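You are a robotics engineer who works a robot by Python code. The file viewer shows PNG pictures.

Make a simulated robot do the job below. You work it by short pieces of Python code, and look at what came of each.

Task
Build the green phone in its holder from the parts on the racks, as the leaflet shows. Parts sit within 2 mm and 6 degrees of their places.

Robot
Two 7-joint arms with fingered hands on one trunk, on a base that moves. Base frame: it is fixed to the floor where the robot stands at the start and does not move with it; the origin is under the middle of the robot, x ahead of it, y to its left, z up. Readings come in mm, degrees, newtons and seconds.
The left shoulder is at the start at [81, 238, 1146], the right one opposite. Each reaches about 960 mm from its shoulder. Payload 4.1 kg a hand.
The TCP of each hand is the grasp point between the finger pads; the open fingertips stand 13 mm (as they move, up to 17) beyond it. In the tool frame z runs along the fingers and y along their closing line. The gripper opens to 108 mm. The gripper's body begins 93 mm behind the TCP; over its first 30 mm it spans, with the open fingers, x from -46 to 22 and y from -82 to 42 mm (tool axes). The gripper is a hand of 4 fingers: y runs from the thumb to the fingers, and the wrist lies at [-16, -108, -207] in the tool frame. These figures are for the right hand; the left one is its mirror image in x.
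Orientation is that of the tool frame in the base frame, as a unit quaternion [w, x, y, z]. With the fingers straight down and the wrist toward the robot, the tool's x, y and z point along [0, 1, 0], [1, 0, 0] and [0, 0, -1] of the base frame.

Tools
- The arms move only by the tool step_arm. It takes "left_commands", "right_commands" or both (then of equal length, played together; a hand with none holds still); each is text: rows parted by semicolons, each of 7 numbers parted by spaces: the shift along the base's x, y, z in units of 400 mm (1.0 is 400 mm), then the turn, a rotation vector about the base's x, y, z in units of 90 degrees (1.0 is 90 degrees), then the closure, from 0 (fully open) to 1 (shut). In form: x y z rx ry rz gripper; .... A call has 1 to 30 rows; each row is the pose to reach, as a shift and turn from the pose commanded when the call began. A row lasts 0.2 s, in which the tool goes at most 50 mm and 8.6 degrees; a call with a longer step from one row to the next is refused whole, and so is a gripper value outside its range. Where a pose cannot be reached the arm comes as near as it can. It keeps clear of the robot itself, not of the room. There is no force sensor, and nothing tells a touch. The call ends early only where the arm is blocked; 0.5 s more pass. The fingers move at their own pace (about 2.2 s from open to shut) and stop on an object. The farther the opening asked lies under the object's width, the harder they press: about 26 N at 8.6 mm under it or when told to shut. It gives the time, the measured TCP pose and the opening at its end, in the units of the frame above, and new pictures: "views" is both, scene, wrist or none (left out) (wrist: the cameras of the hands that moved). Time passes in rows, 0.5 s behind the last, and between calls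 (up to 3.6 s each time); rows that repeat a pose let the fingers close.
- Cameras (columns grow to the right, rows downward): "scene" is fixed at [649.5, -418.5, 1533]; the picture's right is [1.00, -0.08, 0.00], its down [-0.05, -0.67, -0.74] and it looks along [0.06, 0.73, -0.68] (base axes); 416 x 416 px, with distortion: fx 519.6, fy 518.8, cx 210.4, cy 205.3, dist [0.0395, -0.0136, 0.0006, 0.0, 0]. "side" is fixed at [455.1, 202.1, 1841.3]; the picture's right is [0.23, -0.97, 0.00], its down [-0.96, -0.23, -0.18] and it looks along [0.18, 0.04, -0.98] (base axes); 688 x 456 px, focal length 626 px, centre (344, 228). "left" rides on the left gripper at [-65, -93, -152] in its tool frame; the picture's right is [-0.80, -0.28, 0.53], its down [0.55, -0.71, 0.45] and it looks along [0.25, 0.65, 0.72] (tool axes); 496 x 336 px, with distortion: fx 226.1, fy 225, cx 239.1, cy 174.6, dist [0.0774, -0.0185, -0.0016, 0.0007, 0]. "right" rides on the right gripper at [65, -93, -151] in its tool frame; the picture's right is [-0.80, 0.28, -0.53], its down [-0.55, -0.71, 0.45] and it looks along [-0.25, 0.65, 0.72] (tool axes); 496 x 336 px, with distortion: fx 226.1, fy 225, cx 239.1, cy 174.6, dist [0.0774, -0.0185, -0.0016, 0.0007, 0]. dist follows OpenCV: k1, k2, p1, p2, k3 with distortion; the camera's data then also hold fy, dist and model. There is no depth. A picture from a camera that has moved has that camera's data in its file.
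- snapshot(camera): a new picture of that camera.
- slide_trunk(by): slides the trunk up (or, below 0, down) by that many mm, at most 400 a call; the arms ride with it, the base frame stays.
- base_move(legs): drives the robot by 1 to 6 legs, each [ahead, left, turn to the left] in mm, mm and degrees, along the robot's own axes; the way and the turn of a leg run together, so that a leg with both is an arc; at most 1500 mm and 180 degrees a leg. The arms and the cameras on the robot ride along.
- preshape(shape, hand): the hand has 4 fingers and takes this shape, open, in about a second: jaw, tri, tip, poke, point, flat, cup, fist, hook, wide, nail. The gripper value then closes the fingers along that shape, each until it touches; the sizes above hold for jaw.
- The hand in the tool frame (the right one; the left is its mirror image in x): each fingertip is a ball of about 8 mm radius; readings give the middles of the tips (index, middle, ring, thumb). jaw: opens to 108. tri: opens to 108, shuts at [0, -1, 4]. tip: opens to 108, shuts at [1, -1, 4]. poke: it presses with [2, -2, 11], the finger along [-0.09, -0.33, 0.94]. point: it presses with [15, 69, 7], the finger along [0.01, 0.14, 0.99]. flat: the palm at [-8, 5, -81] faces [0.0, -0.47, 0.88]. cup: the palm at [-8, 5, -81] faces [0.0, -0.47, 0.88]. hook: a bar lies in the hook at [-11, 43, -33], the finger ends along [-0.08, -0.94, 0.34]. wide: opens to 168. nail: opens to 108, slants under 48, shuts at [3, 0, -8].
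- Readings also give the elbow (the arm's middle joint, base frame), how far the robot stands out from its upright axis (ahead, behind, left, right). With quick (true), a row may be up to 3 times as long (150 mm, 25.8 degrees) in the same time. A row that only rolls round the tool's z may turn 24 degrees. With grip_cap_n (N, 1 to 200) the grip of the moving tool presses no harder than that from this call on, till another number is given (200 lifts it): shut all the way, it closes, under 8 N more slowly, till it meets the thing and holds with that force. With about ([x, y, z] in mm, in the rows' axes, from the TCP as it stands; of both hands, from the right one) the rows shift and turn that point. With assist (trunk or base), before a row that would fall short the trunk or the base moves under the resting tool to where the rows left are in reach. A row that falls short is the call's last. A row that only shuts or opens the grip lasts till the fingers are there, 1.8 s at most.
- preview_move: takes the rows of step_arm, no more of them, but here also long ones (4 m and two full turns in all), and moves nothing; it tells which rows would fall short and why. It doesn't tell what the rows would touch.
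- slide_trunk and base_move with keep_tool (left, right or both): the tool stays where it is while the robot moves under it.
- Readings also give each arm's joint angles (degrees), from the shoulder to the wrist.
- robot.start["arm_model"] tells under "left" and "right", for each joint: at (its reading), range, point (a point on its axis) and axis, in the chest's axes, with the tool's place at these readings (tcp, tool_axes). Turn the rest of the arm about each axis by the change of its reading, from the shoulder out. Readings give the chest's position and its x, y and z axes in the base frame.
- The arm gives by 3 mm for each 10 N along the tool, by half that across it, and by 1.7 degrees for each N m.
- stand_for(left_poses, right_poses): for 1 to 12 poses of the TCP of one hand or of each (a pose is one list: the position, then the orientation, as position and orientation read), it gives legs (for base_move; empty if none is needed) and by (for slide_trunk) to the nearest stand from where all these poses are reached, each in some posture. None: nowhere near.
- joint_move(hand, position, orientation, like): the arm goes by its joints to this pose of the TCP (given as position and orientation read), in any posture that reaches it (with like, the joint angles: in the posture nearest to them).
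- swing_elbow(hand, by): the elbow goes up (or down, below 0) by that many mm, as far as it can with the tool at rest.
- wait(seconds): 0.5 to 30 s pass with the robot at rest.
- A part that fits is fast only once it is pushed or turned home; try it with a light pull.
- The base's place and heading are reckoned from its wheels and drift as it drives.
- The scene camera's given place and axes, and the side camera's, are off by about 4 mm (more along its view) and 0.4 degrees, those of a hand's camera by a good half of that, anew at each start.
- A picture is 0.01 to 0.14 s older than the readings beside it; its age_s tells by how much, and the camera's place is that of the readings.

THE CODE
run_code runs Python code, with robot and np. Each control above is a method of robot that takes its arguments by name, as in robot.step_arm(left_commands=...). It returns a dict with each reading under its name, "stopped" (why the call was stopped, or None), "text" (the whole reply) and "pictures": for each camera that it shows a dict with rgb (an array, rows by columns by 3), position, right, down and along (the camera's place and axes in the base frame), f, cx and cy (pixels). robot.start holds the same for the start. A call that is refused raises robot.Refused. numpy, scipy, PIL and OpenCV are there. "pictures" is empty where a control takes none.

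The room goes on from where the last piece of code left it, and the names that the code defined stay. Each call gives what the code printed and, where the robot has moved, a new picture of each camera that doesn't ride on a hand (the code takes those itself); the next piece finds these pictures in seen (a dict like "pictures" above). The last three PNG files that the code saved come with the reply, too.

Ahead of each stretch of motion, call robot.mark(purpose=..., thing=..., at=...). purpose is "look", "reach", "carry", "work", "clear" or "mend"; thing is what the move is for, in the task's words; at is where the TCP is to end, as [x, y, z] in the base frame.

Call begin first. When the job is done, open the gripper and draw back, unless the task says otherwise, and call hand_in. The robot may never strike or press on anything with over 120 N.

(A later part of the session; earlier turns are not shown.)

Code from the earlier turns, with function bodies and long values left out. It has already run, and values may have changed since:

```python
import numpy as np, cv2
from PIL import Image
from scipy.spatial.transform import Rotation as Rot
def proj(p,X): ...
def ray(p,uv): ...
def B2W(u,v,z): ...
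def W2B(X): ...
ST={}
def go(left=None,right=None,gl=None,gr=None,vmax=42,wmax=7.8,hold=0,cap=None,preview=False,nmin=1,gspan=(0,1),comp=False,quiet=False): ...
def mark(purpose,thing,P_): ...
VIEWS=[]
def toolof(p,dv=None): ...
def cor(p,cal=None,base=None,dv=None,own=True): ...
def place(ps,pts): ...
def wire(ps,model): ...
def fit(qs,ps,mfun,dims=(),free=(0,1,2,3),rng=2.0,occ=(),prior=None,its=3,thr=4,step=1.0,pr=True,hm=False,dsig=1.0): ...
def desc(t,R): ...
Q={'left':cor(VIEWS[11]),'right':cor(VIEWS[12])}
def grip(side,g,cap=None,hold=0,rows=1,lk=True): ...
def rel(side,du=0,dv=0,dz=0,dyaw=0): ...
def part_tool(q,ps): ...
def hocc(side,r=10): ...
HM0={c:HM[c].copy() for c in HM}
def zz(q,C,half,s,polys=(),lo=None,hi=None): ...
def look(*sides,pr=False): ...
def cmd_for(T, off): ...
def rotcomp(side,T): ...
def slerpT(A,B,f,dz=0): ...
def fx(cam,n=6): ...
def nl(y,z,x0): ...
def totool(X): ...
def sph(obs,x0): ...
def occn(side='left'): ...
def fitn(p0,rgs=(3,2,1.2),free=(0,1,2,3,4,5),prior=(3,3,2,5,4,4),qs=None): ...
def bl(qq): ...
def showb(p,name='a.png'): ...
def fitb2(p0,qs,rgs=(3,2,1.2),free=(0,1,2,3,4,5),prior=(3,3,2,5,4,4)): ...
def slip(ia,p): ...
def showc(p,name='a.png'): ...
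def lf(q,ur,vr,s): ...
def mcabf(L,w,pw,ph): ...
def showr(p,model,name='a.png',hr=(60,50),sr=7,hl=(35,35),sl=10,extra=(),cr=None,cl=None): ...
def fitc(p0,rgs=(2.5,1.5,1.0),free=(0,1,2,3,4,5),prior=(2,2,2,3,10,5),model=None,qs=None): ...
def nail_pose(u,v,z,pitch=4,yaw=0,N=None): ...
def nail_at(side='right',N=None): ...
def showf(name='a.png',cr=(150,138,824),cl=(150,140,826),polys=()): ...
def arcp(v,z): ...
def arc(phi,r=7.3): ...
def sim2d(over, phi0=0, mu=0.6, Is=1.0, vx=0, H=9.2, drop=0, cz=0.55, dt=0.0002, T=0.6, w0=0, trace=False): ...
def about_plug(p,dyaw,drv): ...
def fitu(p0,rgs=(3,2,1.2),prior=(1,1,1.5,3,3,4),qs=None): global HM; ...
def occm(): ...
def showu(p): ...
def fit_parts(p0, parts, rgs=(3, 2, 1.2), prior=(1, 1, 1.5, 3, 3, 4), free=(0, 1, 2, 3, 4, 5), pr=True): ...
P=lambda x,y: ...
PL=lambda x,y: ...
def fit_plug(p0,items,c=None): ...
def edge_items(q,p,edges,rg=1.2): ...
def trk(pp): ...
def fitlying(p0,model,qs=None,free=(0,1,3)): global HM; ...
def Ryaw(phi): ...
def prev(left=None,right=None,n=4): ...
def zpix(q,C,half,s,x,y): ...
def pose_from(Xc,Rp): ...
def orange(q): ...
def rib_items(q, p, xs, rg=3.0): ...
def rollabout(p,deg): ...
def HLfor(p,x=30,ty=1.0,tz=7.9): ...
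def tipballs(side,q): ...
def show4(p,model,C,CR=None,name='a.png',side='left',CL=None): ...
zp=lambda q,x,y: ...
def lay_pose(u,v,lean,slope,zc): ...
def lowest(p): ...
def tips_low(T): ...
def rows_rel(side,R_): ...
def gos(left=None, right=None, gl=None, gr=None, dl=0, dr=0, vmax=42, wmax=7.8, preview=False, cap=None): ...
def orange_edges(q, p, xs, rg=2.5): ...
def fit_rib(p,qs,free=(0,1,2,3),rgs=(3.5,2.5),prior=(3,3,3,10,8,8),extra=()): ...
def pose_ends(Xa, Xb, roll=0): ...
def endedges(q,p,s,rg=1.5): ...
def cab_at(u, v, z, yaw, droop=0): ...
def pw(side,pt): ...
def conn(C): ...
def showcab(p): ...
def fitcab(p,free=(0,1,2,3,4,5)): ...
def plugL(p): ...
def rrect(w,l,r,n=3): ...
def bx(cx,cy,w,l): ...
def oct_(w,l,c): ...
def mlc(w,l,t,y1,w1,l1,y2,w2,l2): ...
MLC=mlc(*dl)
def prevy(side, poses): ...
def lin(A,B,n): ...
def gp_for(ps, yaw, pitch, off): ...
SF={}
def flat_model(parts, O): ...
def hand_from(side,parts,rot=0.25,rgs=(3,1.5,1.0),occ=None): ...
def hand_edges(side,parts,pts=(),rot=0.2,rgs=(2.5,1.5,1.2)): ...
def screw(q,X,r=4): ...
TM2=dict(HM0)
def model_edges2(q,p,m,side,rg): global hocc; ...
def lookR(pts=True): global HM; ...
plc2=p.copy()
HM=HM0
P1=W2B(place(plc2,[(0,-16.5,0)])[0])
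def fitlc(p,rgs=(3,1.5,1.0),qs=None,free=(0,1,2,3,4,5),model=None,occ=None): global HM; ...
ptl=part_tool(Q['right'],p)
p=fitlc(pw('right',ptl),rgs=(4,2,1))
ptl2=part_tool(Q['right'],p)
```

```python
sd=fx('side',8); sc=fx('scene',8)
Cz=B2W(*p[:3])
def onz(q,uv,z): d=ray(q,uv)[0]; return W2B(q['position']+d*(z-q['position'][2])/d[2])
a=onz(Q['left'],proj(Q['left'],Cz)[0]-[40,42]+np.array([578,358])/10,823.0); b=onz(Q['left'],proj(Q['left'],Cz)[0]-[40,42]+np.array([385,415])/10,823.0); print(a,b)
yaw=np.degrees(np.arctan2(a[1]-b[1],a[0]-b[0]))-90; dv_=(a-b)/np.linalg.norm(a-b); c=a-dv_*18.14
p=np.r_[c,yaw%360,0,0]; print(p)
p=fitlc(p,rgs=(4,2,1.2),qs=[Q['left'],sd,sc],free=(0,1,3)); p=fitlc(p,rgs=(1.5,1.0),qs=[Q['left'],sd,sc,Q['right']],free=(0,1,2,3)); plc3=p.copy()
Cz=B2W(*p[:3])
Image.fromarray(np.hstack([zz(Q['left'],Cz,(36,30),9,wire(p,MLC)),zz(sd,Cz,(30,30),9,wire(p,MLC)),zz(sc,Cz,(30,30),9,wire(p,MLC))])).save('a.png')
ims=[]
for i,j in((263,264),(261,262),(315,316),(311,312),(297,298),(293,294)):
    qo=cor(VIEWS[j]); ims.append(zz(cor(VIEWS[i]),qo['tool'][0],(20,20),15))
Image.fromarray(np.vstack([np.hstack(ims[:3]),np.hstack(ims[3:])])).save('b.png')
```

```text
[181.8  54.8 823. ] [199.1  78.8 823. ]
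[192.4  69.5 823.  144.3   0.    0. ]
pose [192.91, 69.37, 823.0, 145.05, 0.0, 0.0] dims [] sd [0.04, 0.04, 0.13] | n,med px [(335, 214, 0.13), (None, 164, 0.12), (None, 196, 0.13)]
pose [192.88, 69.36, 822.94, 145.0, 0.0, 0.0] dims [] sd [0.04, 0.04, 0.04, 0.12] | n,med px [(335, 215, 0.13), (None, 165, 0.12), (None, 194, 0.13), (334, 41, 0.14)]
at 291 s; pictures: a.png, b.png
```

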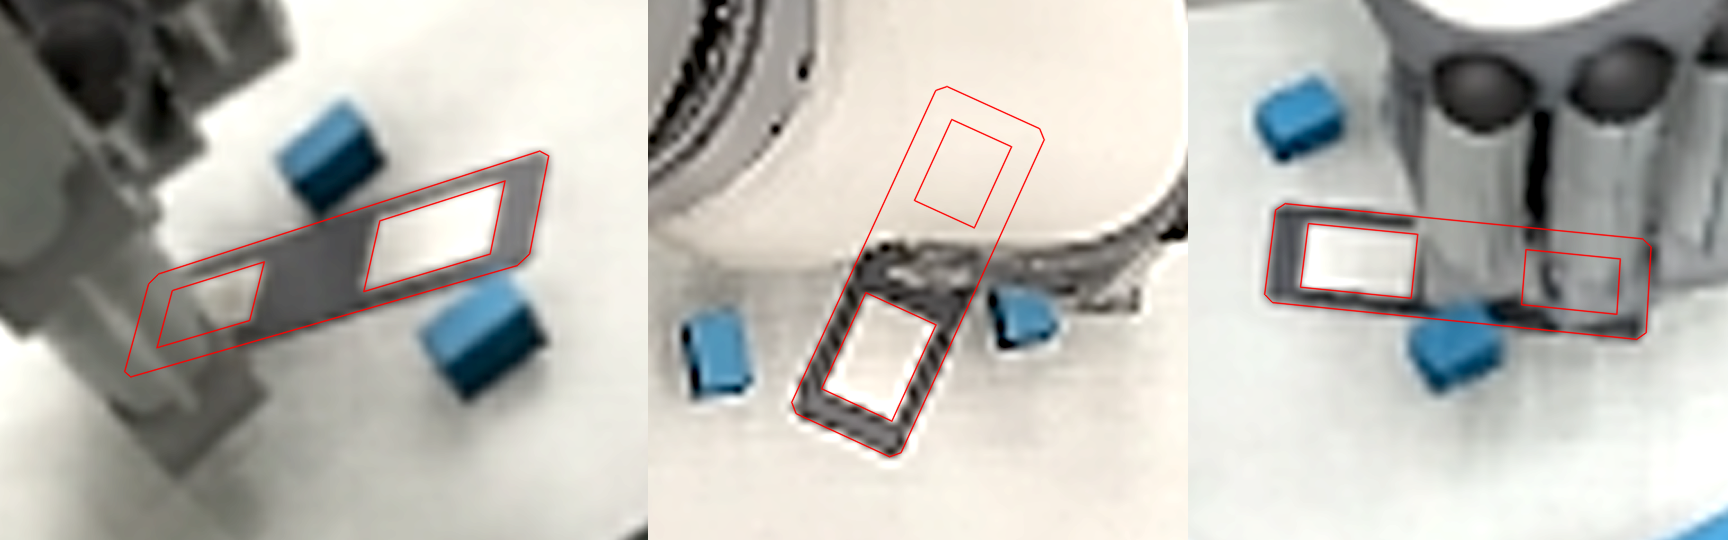

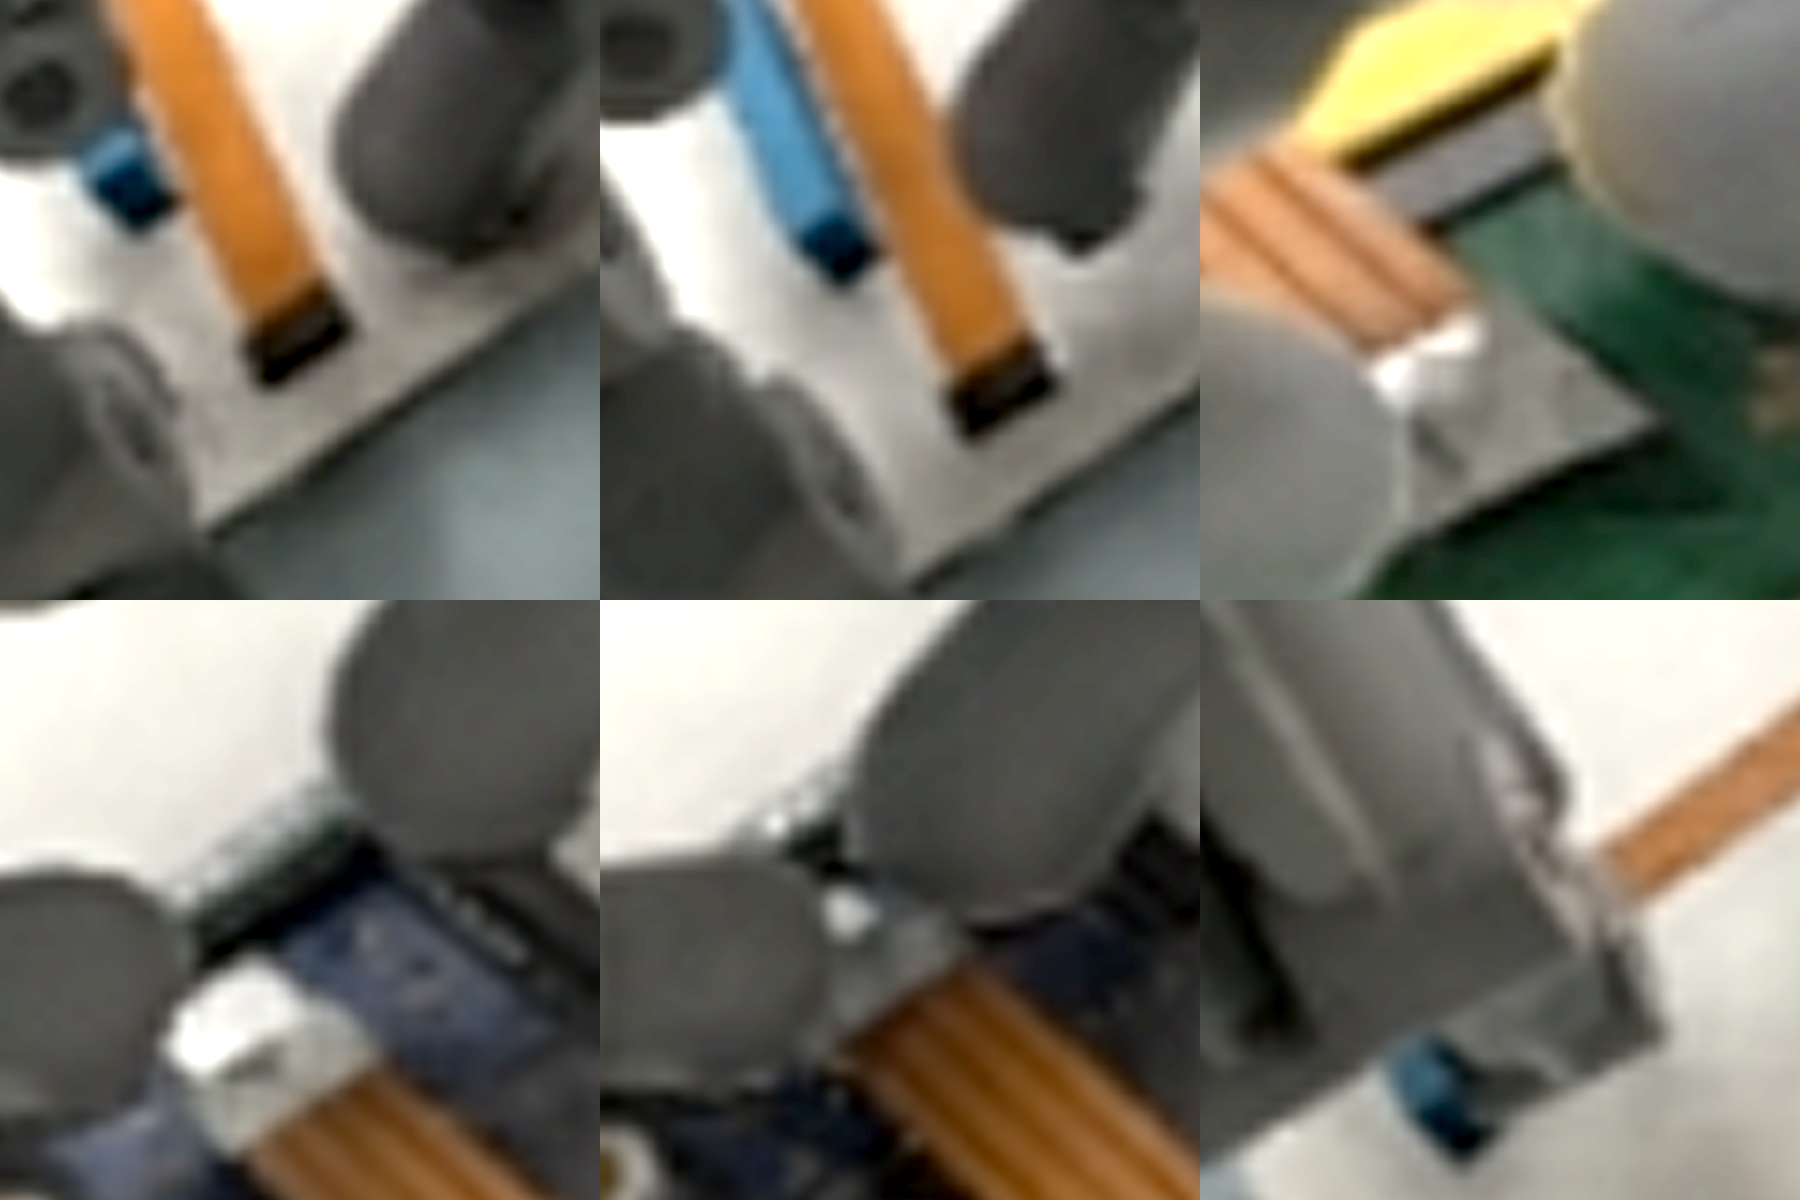

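```python
last={}
for i,p_ in enumerate(VIEWS):
    st=p_.get('st'); s=p_['cam']
    if not st or s not in('left','right'): continue
    f=st[s+'_fingertips']; key=(tuple(f[0]),tuple(f[3]))
    if last.get(s)==key: continue
    last[s]=key
    try: t=W2B(cor(p_)['tool'][0]).round(1).tolist()
    except Exception as e: t=None
    if st[s+'_shape']=='nail': print(i,s[0],p_['t'],t,st[s+'_opening'],f[0],f[3],round(f[0][1]-f[3][1],1))
```

```text
0 l 10.4 [-202.6, 68.2, 990.8] 53.7 [-0.1, 33.3, -4.8] [3.5, -35.0, -5.9] 68.3
1 r 10.4 [107.4, 38.0, 959.4] 22.5 [1.6, 19.0, -6.6] [0.3, -19.7, -9.4] 38.7
10 r 12.8 [155.4, -4.4, 877.8] 22.3 [1.5, 19.7, -7.3] [0.3, -19.7, -9.4] 39.4
14 r 15.5 [155.1, -3.0, 826.2] 23.6 [1.8, 20.3, -8.5] [0.3, -19.7, -9.4] 40.0
16 r 16.2 [155.6, -3.1, 825.7] 11.3 [2.8, 13.9, -7.6] [0.5, -13.1, -9.3] 27.0
18 r 18.4 [156.4, -4.7, 860.5] 6.2 [2.4, 12.6, -8.2] [1.7, -10.8, -8.6] 23.4
22 l 21.3 [-69.9, 160.0, 835.5] 38.1 [-0.7, 25.0, -8.5] [0.8, -29.9, -8.9] 54.9
23 r 21.3 [156.4, -4.6, 860.7] 6.6 [3.1, 12.0, -8.2] [1.7, -10.8, -8.6] 22.8
24 l 22.5 [-71.4, 161.1, 840.5] 37.3 [-0.7, 25.0, -8.5] [1.5, -29.1, -8.7] 54.1
32 l 28.3 [-48.9, 35.6, 846.5] 35.9 [-1.3, 23.5, -8.1] [0.9, -30.1, -8.3] 53.6
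34 l 29.6 [-48.3, 35.4, 847.6] 35.1 [-0.9, 23.1, -7.1] [0.7, -28.7, -7.6] 51.8
36 l 30.5 [-47.3, 36.0, 847.1] 35.1 [-1.8, 23.9, -6.6] [0.7, -28.7, -7.6] 52.6
38 l 31.5 [-46.8, 36.1, 846.6] 45.6 [0.6, 30.0, -7.6] [2.1, -31.1, -7.8] 61.1
40 l 32.6 [-46.7, 36.6, 849.1] 56.4 [-0.2, 34.1, -2.8] [3.2, -36.8, -4.1] 70.9
42 l 34.9 [-38.1, 30.6, 851.9] 57.6 [0.0, 36.3, -3.3] [4.5, -39.9, -4.3] 76.2
44 l 37.3 [-37.7, 29.7, 852.9] 57.6 [0.0, 36.3, -3.3] [3.6, -41.4, -3.3] 77.7
46 l 39.1 [-40.8, 31.1, 859.6] 57.4 [0.0, 36.3, -3.3] [3.4, -37.9, -3.7] 74.2
50 l 42.1 [-46.9, 31.1, 852.4] 56.5 [0.0, 36.3, -3.3] [1.9, -32.4, -4.0] 68.7
53 l 43.4 [-52.3, 29.6, 852.2] 56.3 [0.0, 36.3, -3.3] [3.5, -37.4, -4.5] 73.7
56 r 45.3 [156.3, -4.6, 860.7] 5.0 [2.0, 12.6, -7.2] [2.9, -8.8, -9.4] 21.4
57 l 47.2 [-31.9, 30.3, 853.6] 56.7 [0.0, 36.3, -3.3] [3.3, -37.6, -3.7] 73.9
58 r 47.2 [156.4, -4.6, 860.5] 3.3 [3.0, 13.0, -6.4] [2.9, -8.8, -9.4] 21.8
60 r 49.6 [161.5, -8.3, 833.9] 5.0 [2.9, 12.3, -8.0] [2.0, -9.6, -8.0] 21.9
64 r 54.7 [-66.1, 54.5, 851.0] 4.8 [2.7, 12.2, -7.6] [2.0, -8.1, -7.2] 20.3
66 r 56.0 [-64.1, 53.6, 846.1] 4.2 [3.0, 11.7, -8.3] [2.3, -9.6, -8.2] 21.3
70 r 58.1 [-65.6, 54.9, 845.1] 6.4 [3.4, 10.8, -7.3] [2.1, -11.6, -9.7] 22.4
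72 r 60.8 [-65.9, 53.8, 856.4] 18.6 [2.2, 18.4, -8.3] [0.3, -19.0, -8.2] 37.4
73 r 62.5 [45.6, 71.7, 891.2] 24.7 [2.1, 19.3, -6.9] [0.9, -20.6, -8.8] 39.9
78 r 67.5 [252.5, 131.2, 827.9] 2.2 [3.5, 9.5, -5.4] [1.0, -12.1, -7.9] 21.6
79 r 69.2 [252.2, 130.6, 855.0] 2.2 [2.8, 10.6, -7.5] [1.0, -12.1, -7.9] 22.7
81 r 72.4 [-65.6, 4.7, 855.7] 2.2 [2.5, 8.7, -7.1] [1.0, -12.1, -7.9] 20.8
85 r 74.8 [-62.7, 5.1, 846.9] 2.2 [2.7, 9.4, -7.2] [1.0, -12.1, -7.9] 21.5
87 r 75.8 [-64.3, 5.4, 845.2] 2.8 [2.3, 10.3, -5.5] [2.1, -10.7, -9.1] 21.0
91 r 76.7 [-64.2, 4.9, 845.4] 1.2 [3.3, 10.4, -6.0] [1.4, -10.7, -8.6] 21.1
93 r 77.0 [-64.6, 4.9, 846.0] 1.1 [3.1, 9.9, -6.5] [1.4, -10.7, -8.6] 20.6
99 r 78.9 [-65.0, 3.6, 846.6] 16.0 [2.8, 16.9, -7.3] [0.8, -16.8, -8.3] 33.7
104 r 84.9 [185.6, -10.3, 837.5] 20.5 [2.0, 19.1, -7.5] [-0.5, -19.2, -7.7] 38.3
106 r 87.1 [187.1, -9.6, 836.5] 1.2 [2.5, 11.1, -7.4] [2.0, -9.3, -7.8] 20.4
113 r 93.7 [-52.2, 1.1, 846.1] 1.1 [2.4, 11.9, -6.9] [2.0, -9.3, -7.8] 21.2
115 r 94.1 [-52.1, 1.4, 845.9] 1.2 [2.0, 12.4, -5.9] [1.4, -7.8, -7.8] 20.2
119 r 96.3 [-52.7, 1.5, 846.5] 0.7 [1.9, 11.3, -6.9] [1.6, -8.9, -8.4] 20.2
123 r 98.1 [-53.8, 0.6, 846.6] 0.0 [1.4, 11.6, -6.1] [1.6, -8.9, -8.4] 20.5
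127 r 100.3 [-53.1, 1.0, 846.1] 18.6 [2.9, 16.2, -7.7] [1.0, -17.8, -9.1] 34.0
129 r 103.1 [-44.7, -13.1, 845.2] 18.1 [2.9, 16.2, -7.7] [0.1, -17.2, -9.4] 33.4
133 r 107.2 [271.9, -12.7, 836.9] 20.5 [2.1, 18.5, -6.8] [0.1, -19.6, -9.7] 38.1
135 r 108.9 [270.4, -10.8, 836.8] 3.4 [3.1, 9.6, -7.1] [1.8, -9.6, -8.3] 19.2
136 r 110.6 [271.7, -8.0, 857.5] 1.1 [3.1, 9.6, -7.1] [1.5, -10.6, -8.3] 20.2
144 r 116.4 [71.5, 56.0, 845.6] 19.4 [2.0, 17.9, -7.0] [0.8, -17.7, -8.7] 35.6
146 r 118.5 [134.2, 49.4, 835.2] 29.4 [1.0, 21.8, -7.2] [-0.4, -23.6, -8.8] 45.4
150 r 121.1 [137.1, 49.8, 830.7] 0.8 [3.0, 10.0, -7.6] [1.9, -5.4, -8.5] 15.4
152 r 123.1 [137.9, 46.1, 832.0] 30.5 [0.9, 23.9, -7.5] [-0.2, -23.8, -8.3] 47.7
156 r 124.9 [136.2, 40.0, 825.9] 18.9 [1.6, 16.7, -6.6] [1.0, -18.5, -8.7] 35.2
158 r 126.7 [136.4, 39.9, 849.7] 18.6 [2.7, 17.0, -7.3] [1.0, -18.5, -8.7] 35.5
166 r 131.8 [72.1, 35.7, 843.0] 27.2 [1.5, 21.0, -7.3] [-0.4, -22.7, -8.7] 43.7
168 r 135.4 [252.5, 26.9, 832.6] 26.5 [1.5, 21.0, -7.3] [0.6, -22.0, -8.6] 43.0
170 r 136.8 [252.5, 23.1, 825.7] 27.0 [1.0, 21.1, -7.2] [-0.5, -21.8, -9.1] 42.9
171 r 137.4 [252.6, 23.6, 826.3] 17.7 [1.5, 15.8, -6.9] [0.6, -18.4, -9.2] 34.2
173 r 139.0 [252.0, 21.8, 850.2] 17.4 [1.9, 15.7, -7.6] [0.7, -18.0, -8.9] 33.7
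175 r 142.0 [73.5, 10.1, 850.9] 17.3 [2.1, 16.2, -6.3] [0.7, -18.0, -8.9] 34.2
177 r 142.8 [73.8, 11.1, 847.6] 17.3 [2.1, 16.2, -6.3] [1.1, -16.6, -8.7] 32.8
179 r 143.5 [72.3, 11.3, 845.7] 17.4 [2.2, 15.4, -7.4] [1.0, -18.2, -9.0] 33.6
183 r 145.5 [70.8, 12.0, 846.2] 26.6 [0.9, 21.1, -6.8] [-0.1, -22.4, -8.7] 43.5
195 l 160.4 [-184.0, 97.6, 882.1] 99.0 [-2.1, 60.5, 3.7] [6.1, -60.2, 2.1] 120.7
199 l 177.3 [-133.7, 95.1, 840.5] 53.2 [-1.0, 28.9, -5.9] [1.5, -31.4, -5.2] 60.3
203 l 178.3 [-134.6, 94.6, 835.4] 55.7 [0.7, 34.6, -3.7] [2.9, -36.3, -4.9] 70.9
207 l 181.2 [-134.0, 104.4, 834.9] 52.7 [0.1, 31.9, -4.8] [1.9, -34.0, -7.0] 65.9
209 l 183.0 [-133.1, 104.6, 839.4] 52.0 [-0.8, 31.2, -4.8] [1.9, -33.3, -7.4] 64.5
211 l 185.3 [-198.6, 129.7, 841.0] 51.4 [-0.8, 31.2, -4.8] [2.0, -31.7, -6.9] 62.9
233 r 205.8 [167.0, 152.6, 843.2] 22.0 [1.9, 19.1, -8.4] [-0.1, -18.6, -9.0] 37.7
237 r 208.4 [170.3, 149.9, 832.0] 14.1 [2.8, 15.5, -7.2] [0.7, -13.9, -8.8] 29.4
239 r 210.3 [170.6, 150.0, 834.2] 0.0 [2.7, 6.9, -8.3] [3.1, -5.9, -10.2] 12.8
241 r 211.7 [170.5, 149.8, 841.0] 0.0 [3.9, 4.5, -9.0] [3.1, -4.8, -10.0] 9.3
243 r 214.4 [167.1, 146.9, 828.1] 34.5 [0.8, 25.6, -7.1] [-0.5, -26.4, -8.6] 52.0
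247 r 217.1 [167.4, 161.3, 832.4] 33.3 [0.8, 25.6, -7.1] [-0.3, -25.0, -7.9] 50.6
249 r 219.2 [115.5, 142.4, 827.6] 22.2 [2.3, 17.9, -7.7] [1.5, -17.6, -10.2] 35.5
250 r 220.1 [116.8, 142.3, 826.3] 18.6 [2.4, 16.4, -8.1] [1.2, -17.9, -9.1] 34.3
252 r 221.6 [117.1, 142.0, 826.5] 0.3 [3.3, 8.4, -6.8] [1.6, -9.8, -7.7] 18.2
254 r 223.1 [117.0, 141.1, 838.2] 0.0 [3.3, 9.7, -6.8] [1.4, -9.4, -8.1] 19.1
260 r 226.7 [119.1, 145.6, 836.3] 22.6 [3.0, 18.8, -6.6] [0.1, -19.2, -9.6] 38.0
264 r 228.5 [117.4, 142.2, 826.1] 20.5 [2.6, 18.3, -6.5] [1.3, -18.5, -9.3] 36.8
269 r 231.0 [120.7, 143.2, 826.7] 1.1 [2.9, 8.1, -7.2] [1.1, -10.1, -8.4] 18.2
271 r 232.7 [119.3, 140.7, 846.1] 0.4 [2.9, 8.1, -7.2] [1.8, -10.1, -7.8] 18.2
273 r 236.8 [152.2, 25.7, 908.2] 0.0 [2.8, 7.0, -5.7] [1.8, -10.1, -7.8] 17.1
281 r 246.5 [188.8, 24.8, 932.4] 26.7 [0.7, 20.7, -6.9] [-0.8, -22.4, -9.3] 43.1
290 r 256.2 [134.7, 133.6, 838.5] 18.9 [2.4, 17.6, -7.3] [1.2, -18.3, -8.2] 35.9
292 r 257.5 [130.8, 132.2, 826.8] 19.2 [2.4, 17.6, -7.3] [1.3, -17.4, -8.8] 35.0
294 r 260.1 [130.3, 133.4, 851.2] 0.2 [2.7, 10.1, -6.6] [1.4, -9.0, -8.4] 19.1
308 r 268.3 [70.1, 35.1, 843.0] 1.4 [2.7, 10.1, -6.6] [1.8, -9.4, -9.5] 19.5
310 r 268.9 [71.2, 35.4, 843.3] 0.8 [2.7, 10.1, -6.6] [2.1, -9.6, -7.3] 19.7
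312 r 271.5 [70.3, 34.3, 852.1] 11.0 [2.0, 13.0, -6.2] [1.0, -14.6, -9.3] 27.6
322 r 280.9 [204.3, 62.4, 843.8] 22.8 [2.6, 19.5, -6.7] [0.4, -19.9, -8.4] 39.4
325 r 285.2 [204.8, 59.2, 850.4] 0.0 [2.4, 4.5, -8.3] [1.5, -7.0, -9.6] 11.5
327 r 287.0 [190.9, 78.3, 830.4] 24.3 [1.8, 20.5, -8.1] [-0.2, -19.8, -9.1] 40.3
331 r 288.7 [191.6, 78.8, 825.4] 24.6 [1.8, 20.5, -8.1] [0.1, -19.8, -10.1] 40.3
332 r 289.4 [191.4, 78.4, 826.0] 13.2 [1.4, 15.2, -7.7] [1.5, -15.6, -9.2] 30.8
334 r 291.3 [193.8, 94.1, 828.9] 0.1 [3.1, 6.0, -6.8] [1.6, -7.6, -7.7] 13.6
at 291 s; pictures: none, as the robot has not moved
```

```python
for i in (14,16,18,20,22,24,146,148,150,154,156,158,160,162,164,170,171,237,239,323,329,331,332):
    p_=VIEWS[i]; s=p_['cam']; st=p_['st']; t,R=cor(p_)['tool']; f=np.array(st[s+'_fingertips'])
    tips=[W2B(t+R@(f[k]+[0,1.5-sg*5,13]))[2].round(2) for k,sg in((0,1),(3,-1))]
    print(i,s[0],p_['t'],desc(t,R),'raw z %.2f'%toolof(p_,np.zeros(6))[0][2],st[s+'_opening'],f[0],f[3],'tips z',tips)
```

```text
14 r 15.5 [155.09, -2.95, 826.2] yaw 25.64 tilt 0.05 0.11 raw z 826.45 23.6 [ 1.8 20.3 -8.5] [  0.3 -19.7  -9.4] tips z [np.float64(821.73), np.float64(822.58)]
16 r 16.2 [155.59, -3.11, 825.68] yaw 25.66 tilt 0.10 0.21 raw z 824.99 11.3 [ 2.8 13.9 -7.6] [  0.5 -13.1  -9.3] tips z [np.float64(820.32), np.float64(821.96)]
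18 r 18.4 [156.41, -4.73, 860.53] yaw 25.65 tilt -0.14 0.03 raw z 860.69 6.2 [ 2.4 12.6 -8.2] [  1.7 -10.8  -8.6] tips z [np.float64(855.72), np.float64(856.14)]
20 l 19.6 [-70.16, 159.89, 834.94] yaw -97.11 tilt -0.12 -0.26 raw z 835.37 53.8 [-0.1 33.3 -4.8] [  3.5 -35.   -5.9] tips z [np.float64(826.88), np.float64(827.7)]
22 l 21.3 [-69.87, 159.99, 835.5] yaw -97.11 tilt -0.11 -0.28 raw z 835.07 38.1 [-0.7 25.  -8.5] [  0.8 -29.9  -8.9] tips z [np.float64(831.11), np.float64(831.28)]
24 l 22.5 [-71.37, 161.12, 840.46] yaw -97.13 tilt -0.10 -0.24 raw z 840.76 37.3 [-0.7 25.  -8.5] [  1.5 -29.1  -8.7] tips z [np.float64(836.06), np.float64(836.06)]
146 r 118.5 [134.17, 49.38, 835.17] yaw 0.82 tilt 0.23 -27.25 raw z 835.57 29.4 [ 1.  21.8 -7.2] [ -0.4 -23.6  -8.8] tips z [np.float64(829.5), np.float64(831.67)]
148 r 119.6 [136.8, 49.49, 830.13] yaw 1.32 tilt 0.42 -26.92 raw z 830.73 29.4 [ 1.  21.8 -7.2] [ -0.4 -23.6  -8.8] tips z [np.float64(824.43), np.float64(826.62)]
150 r 121.1 [137.09, 49.75, 830.67] yaw 1.37 tilt 0.48 -26.98 raw z 831.36 0.8 [ 3.  10.  -7.6] [ 1.9 -5.4 -8.5] tips z [np.float64(824.48), np.float64(825.8)]
154 r 124.2 [136.06, 40.15, 826.08] yaw 0.77 tilt 1.56 -0.03 raw z 826.64 31.4 [ 0.9 23.9 -7.5] [ -0.2 -23.8  -8.3] tips z [np.float64(821.13), np.float64(820.91)]
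156 r 124.9 [136.19, 39.96, 825.89] yaw 0.74 tilt 1.52 -0.13 raw z 826.29 18.9 [ 1.6 16.7 -6.6] [  1.  -18.5  -8.7] tips z [np.float64(819.84), np.float64(821.27)]
158 r 126.7 [136.35, 39.93, 849.65] yaw 0.81 tilt 1.59 -0.06 raw z 850.09 18.6 [ 2.7 17.  -7.3] [  1.  -18.5  -8.7] tips z [np.float64(844.32), np.float64(845.02)]
160 r 128.6 [71.95, 35.4, 848.34] yaw -2.18 tilt 4.76 2.42 raw z 847.57 18.6 [ 2.7 17.  -7.3] [  1.  -18.5  -8.7] tips z [np.float64(843.88), np.float64(843.13)]
162 r 129.5 [71.76, 35.07, 845.43] yaw -2.15 tilt 4.74 2.41 raw z 844.59 18.6 [ 2.7 17.  -7.3] [  1.  -18.5  -8.7] tips z [np.float64(840.97), np.float64(840.22)]
164 r 130.4 [72.27, 35.61, 843.23] yaw -2.17 tilt 4.75 2.42 raw z 842.48 18.6 [ 2.7 17.  -7.3] [  1.  -18.5  -8.7] tips z [np.float64(838.77), np.float64(838.02)]
170 r 136.8 [252.5, 23.07, 825.72] yaw 53.83 tilt 1.77 2.67 raw z 825.97 27.0 [ 1.  21.1 -7.2] [ -0.5 -21.8  -9.1] tips z [np.float64(820.92), np.float64(820.97)]
171 r 137.4 [252.61, 23.62, 826.27] yaw 53.82 tilt 1.79 2.71 raw z 826.30 17.7 [ 1.5 15.8 -6.9] [  0.6 -18.4  -9.2] tips z [np.float64(820.88), np.float64(821.81)]
237 r 208.4 [170.32, 149.86, 832.0] yaw 0.20 tilt 1.79 0.31 raw z 831.84 14.1 [ 2.8 15.5 -7.2] [  0.7 -13.9  -8.8] tips z [np.float64(826.59), np.float64(827.58)]
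239 r 210.3 [170.62, 149.98, 834.19] yaw 0.19 tilt 1.86 0.30 raw z 834.42 0.0 [ 2.7  6.9 -8.3] [  3.1  -5.9 -10.2] tips z [np.float64(829.62), np.float64(831.43)]
323 r 282.4 [204.88, 58.73, 833.01] yaw -101.36 tilt -1.10 -2.25 raw z 833.22 22.9 [ 2.6 19.5 -6.7] [  0.4 -19.9  -8.4] tips z [np.float64(827.36), np.float64(827.85)]
329 r 288.0 [192.33, 78.95, 826.08] yaw -97.89 tilt -0.30 -2.55 raw z 826.66 24.3 [ 1.8 20.5 -8.1] [ -0.2 -19.8  -9.1] tips z [np.float64(821.95), np.float64(821.59)]
331 r 288.7 [191.59, 78.75, 825.45] yaw -97.82 tilt -0.08 -2.70 raw z 825.69 24.6 [ 1.8 20.5 -8.1] [  0.1 -19.8 -10.1] tips z [np.float64(821.36), np.float64(821.93)]
332 r 289.4 [191.38, 78.36, 825.96] yaw -97.82 tilt -0.05 -2.67 raw z 826.55 13.2 [ 1.4 15.2 -7.7] [  1.5 -15.6  -9.2] tips z [np.float64(821.21), np.float64(821.75)]
at 291 s; pictures: none, as the robot has not moved
```

```python
P2=W2B(place(plc3,[(0,-18.8,0)])[0]); P2[2]=822.95
G2=gp_for(P2,plc3[3]-270,0.7,(2.0,2.0,2.9)); print(desc(*G2))
mark('mend','lower cover',G2)
off=(-4.5,1.4,-0.8)
W=[slerpT(Q['right']['tool'],G2,0.5,dz=10),(G2[0]+[0,0,5],G2[1])]
Wc=[rotcomp('right',cmd_for(w,off)) for w in W]
go(right=Wc+[rotcomp('right',cmd_for(G2,off))],preview=True)
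go(right=Wc,gr=0.78,gspan=(0.15,0.7),vmax=9,wmax=6,nmin=6,quiet=True)
parts=[(plc3,MLC)]+[SF[k] for k in('a','cab','b','c')]
lookR(False); look('left'); print(ST['right_joint angles'])
print('pinch point in tool',(Q['right']['tool'][1].T@(B2W(*P2)-Q['right']['tool'][0])).round(2))
w=sum([wire(p,m) for p,m in parts+[SF['lc']]],[])
Image.fromarray(np.hstack([zz(Q['right'],B2W(195,95,831),(120,100),4.5,w),zz(Q['left'],B2W(*P2),(40,45),10,w)])).save('a.png')
```

```text
[200.85, 84.29, 825.83] yaw -125.00 tilt -0.40 -0.57
7 rows every row is in reach
right fingertips at the last pose, as now bent (base frame): [[756.0, 79.0, 834.0], [745.0, 92.0, 877.0], [730.0, 99.0, 886.0], [758.0, 92.0, 834.0]]
raw [202.72, 83.4, 831.63] yaw -124.86 tilt -0.33 -0.45 22.2 [2.3, 19.9, -7.2] [-0.1, -20.0, -8.5]
right [201.43, 85.01, 830.96] yaw -124.73 tilt -0.40 -0.49 true-cmd [-3.9  2.1 -0.7] n 18 sd [0.2 0.2 0.4] res [0.4, 0.9, 0.2, 1.1, -0.7, 0.5, -1.3, -0.2, -1.0, -0.2, 1.2, -0.5, 0.0, -0.3, 0.9, -1.1, 1.2, -0.9]
right [201.44, 84.97, 830.88] yaw -124.72 tilt -0.39 -0.50 true-cmd [-3.9  2.1 -0.7] n 18 sd [0.2 0.2 0.4] res [0.2, 0.9, 0.3, 1.1, -0.8, 0.7, -1.2, -0.1, -1.0, -0.1, 1.2, -0.6, 0.0, -0.4, 0.8, -0.7, 1.0, -0.8]
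#337 left [3.44, 158.42, 875.58] yaw -89.58 tilt 0.20 0.16 | true-cmd [-1.56, -1.58, 1.58] open 18.8 [-8.7, 17.4, 4.2] [1.1, -18.6, 3.2] [n 37 med 0.04 sd 0.24 ph [0.4, 0.17, 0.22]]
[92.4, 36.0, -107.2, 70.3, -76.2, 99.6, -7.9]
pinch point in tool [1.1 1.9 8. ]
at 293 s; pictures: scene, side, a.png
```

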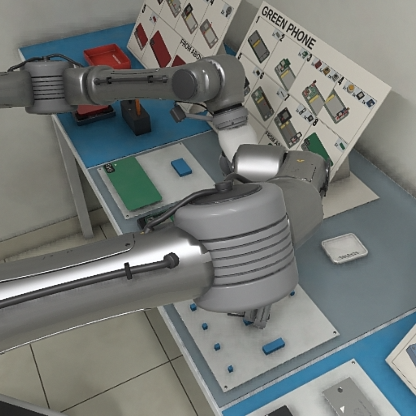

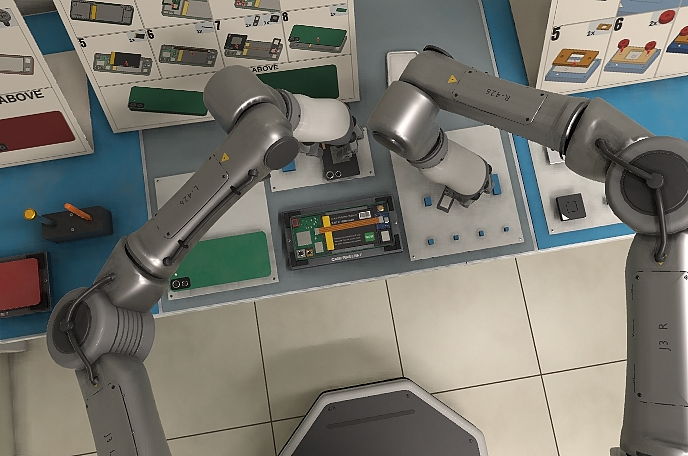

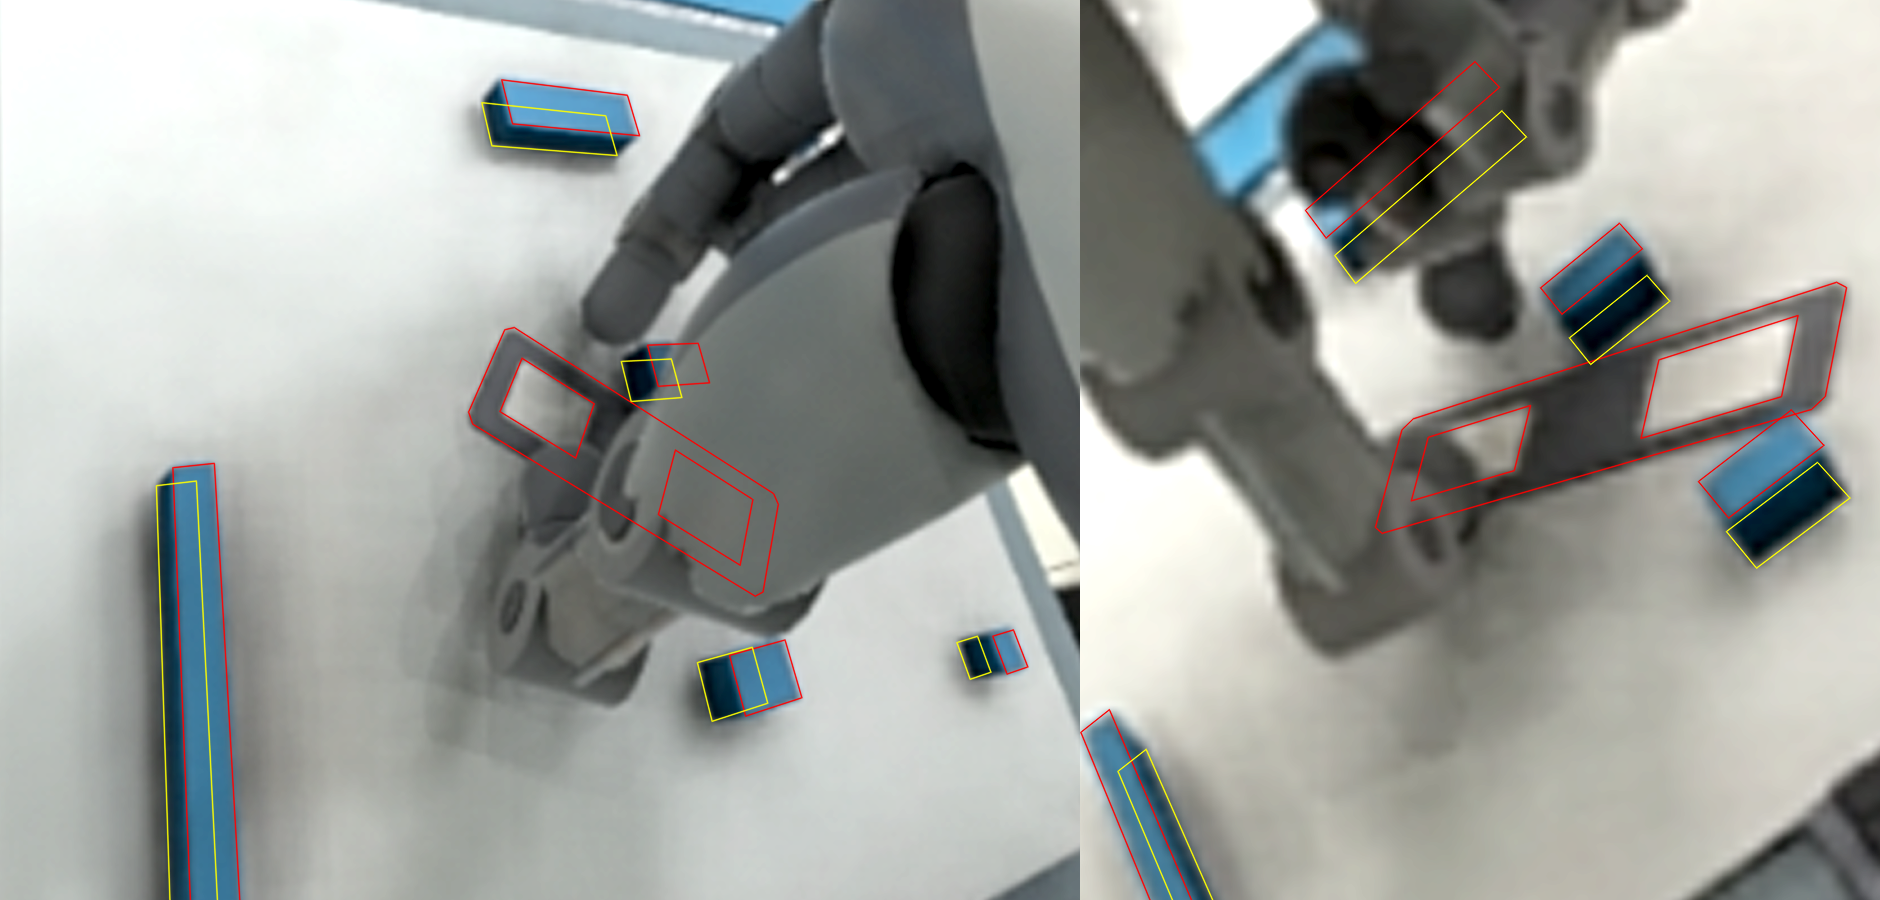

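```python
go(right=[rel('right',0,0,-6.8)],vmax=4,nmin=2,quiet=True)
lookR(False)
grip('right',1.0,cap=5,lk=False)
parts=[SF[k] for k in('a','cab','b','c')]
lookR(False); look('left')
p=fitlc(plc3.copy()); ptl=part_tool(Q['right'],p); print('pinch pt in tool',(ptl[0]+ptl[1]@[0,-18.8,0]).round(2))
showr(p,MLC,hr=(50,42),sr=10,hl=(40,42),sl=10,cr=P2,cl=P2)
```

```text
raw [203.29, 83.21, 825.76] yaw -124.88 tilt -0.36 -0.58 23.1 [1.7, 19.2, -7.8] [-0.1, -20.0, -8.5]
right [202.53, 84.96, 825.82] yaw -124.74 tilt -0.43 -0.57 true-cmd [-2.8  2.1  1. ] n 18 sd [0.2 0.2 0.4] res [0.2, 1.3, 0.4, 1.2, -0.7, 0.3, -1.3, -0.4, -0.8, -0.3, 0.9, -0.5, 0.1, -0.2, 0.9, -0.7, 1.6, -0.5]
right [202.53, 84.95, 825.82] yaw -124.75 tilt -0.43 -0.57 true-cmd [-2.8  2.1  1. ] n 18 sd [0.2 0.2 0.4] res [0.4, 1.3, 0.3, 1.2, -0.8, 0.3, -1.1, -0.3, -0.9, -0.3, 0.8, -0.6, -0.0, -0.2, 1.0, -0.9, 1.6, -0.7]
raw [203.09, 83.01, 826.23] yaw -124.90 tilt -0.33 -0.59 13.9 [2.1, 16.2, -7.4] [1.4, -16.2, -7.6]
right [202.25, 84.93, 825.9] yaw -124.73 tilt -0.41 -0.60 true-cmd [-3.1  2.   1.1] n 15 sd [0.2 0.2 0.4] res [1.2, -0.5, 0.4, -1.2, -0.5, -0.5, -0.0, 0.7, -0.5, -0.0, -0.2, 1.0, -0.5, 1.5, -1.1]
right [202.25, 84.95, 825.93] yaw -124.74 tilt -0.40 -0.60 true-cmd [-3.1  2.1  1.1] n 15 sd [0.2 0.2 0.4] res [1.2, -0.6, 0.4, -1.2, -0.5, -0.5, -0.1, 0.5, -0.5, -0.1, -0.3, 1.0, -0.5, 1.6, -0.9]
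#340 left [3.26, 158.21, 875.88] yaw -89.57 tilt 0.24 0.17 | true-cmd [-1.74, -1.79, 1.88] open 18.8 [-8.7, 17.4, 4.2] [1.1, -18.6, 3.2] [n 37 med 0.03 sd 0.24 ph [0.4, 0.15, 0.21]]
pose [192.0, 69.44, 823.31, 137.54, -0.95, -0.93] dims [] sd [0.08, 0.08, 0.09, 0.25, 0.3, 0.28] | n,med px [(339, 80, 0.13), (340, 205, 0.25)]
pinch pt in tool [0.  2.9 2.7]
at 295 s; pictures: scene, side, a.png
```

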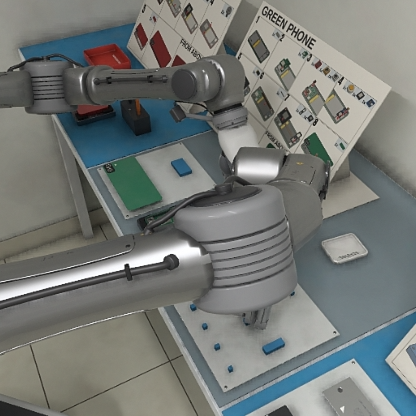

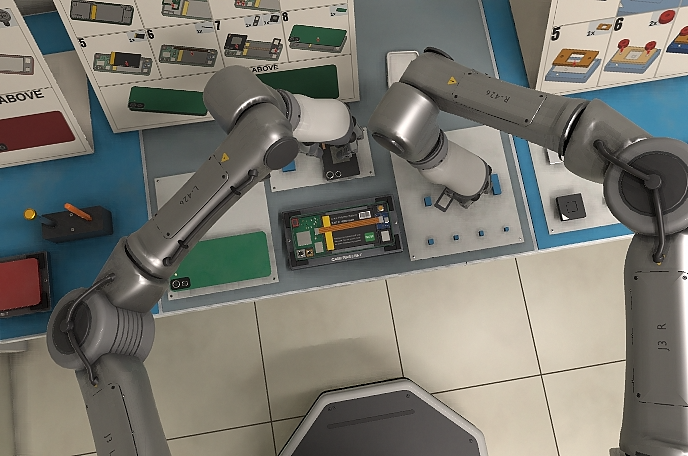

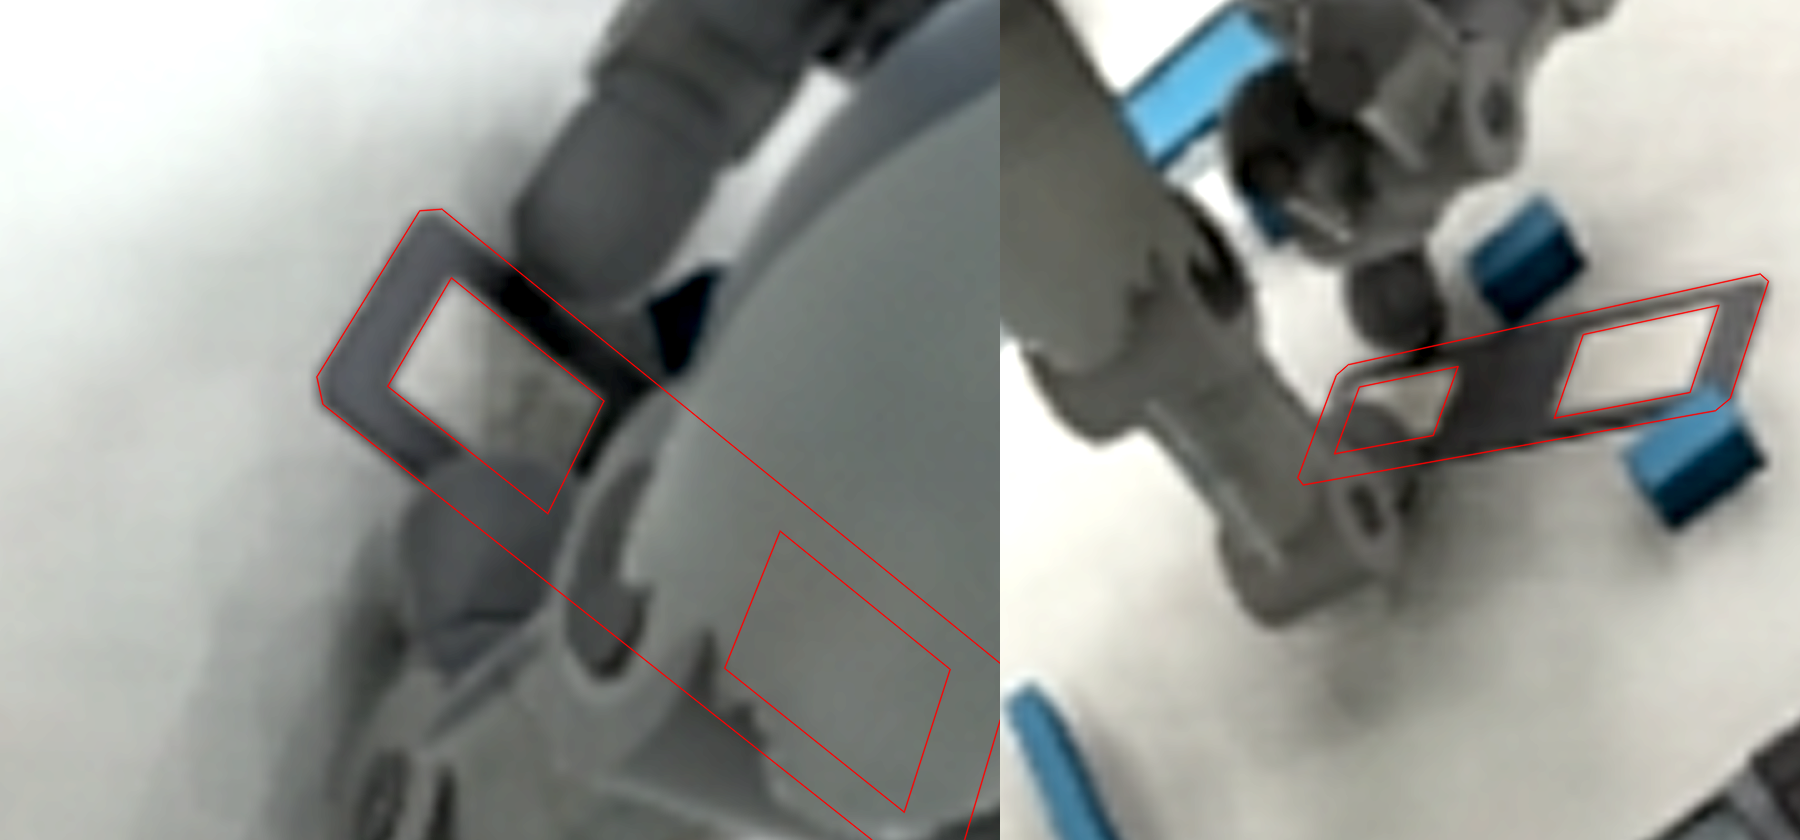

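```python
go(right=[rel('right',4.5,12,0.5,3),rel('right',8.4,26.7,0.6,15)],vmax=7,wmax=4,nmin=5,quiet=True)
lookR(False); look('left')
p=fitlc(pw('right',ptl),rgs=(5,3,1.5,1)); ptl2=part_tool(Q['right'],p); print('pinch pt in tool',(ptl2[0]+ptl2[1]@[0,-18.8,0]).round(2), np.degrees(Rot.from_matrix(ptl2[1]@ptl[1].T).as_rotvec()).round(1))
showr(p,MLC,hr=(50,42),sr=10,hl=(40,42),sl=10)
```

```text
raw [212.0, 107.95, 824.79] yaw -109.91 tilt -0.62 -0.43 5.8 [3.6, 7.7, -9.4] [1.2, -7.0, -10.1]
right [210.05, 110.78, 824.37] yaw -109.87 tilt -0.65 -0.45 true-cmd [-3.7  1.2 -1.1] n 13 sd [0.2 0.3 0.6] res [1.7, -0.9, 0.4, -2.2, -0.0, -0.1, -0.3, -0.1, 0.2, 0.8, -2.8, 1.4, -1.3]
right [210.05, 110.76, 824.31] yaw -109.87 tilt -0.65 -0.45 true-cmd [-3.7  1.2 -1.1] n 13 sd [0.2 0.3 0.6] res [1.8, -0.9, 0.4, -2.2, -0.0, -0.0, -0.3, -0.0, 0.2, 0.8, -2.8, 1.3, -1.3]
#342 left [3.49, 158.4, 875.75] yaw -89.57 tilt 0.22 0.19 | true-cmd [-1.51, -1.6, 1.75] open 18.8 [-8.7, 17.4, 4.2] [1.1, -18.6, 3.2] [n 37 med 0.04 sd 0.24 ph [0.4, 0.16, 0.21]]
pose [205.52, 93.05, 816.39, 158.28, 0.7, -4.01] dims [] sd [0.24, 0.09, 0.17, 0.6, 0.48, 0.36] | n,med px [(341, 18, 0.13), (342, 219, 0.13)]
pinch pt in tool [0.6 2.3 7.2] [-2.4  2.6 -5.9]
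at 297 s; pictures: scene, side, a.png
```

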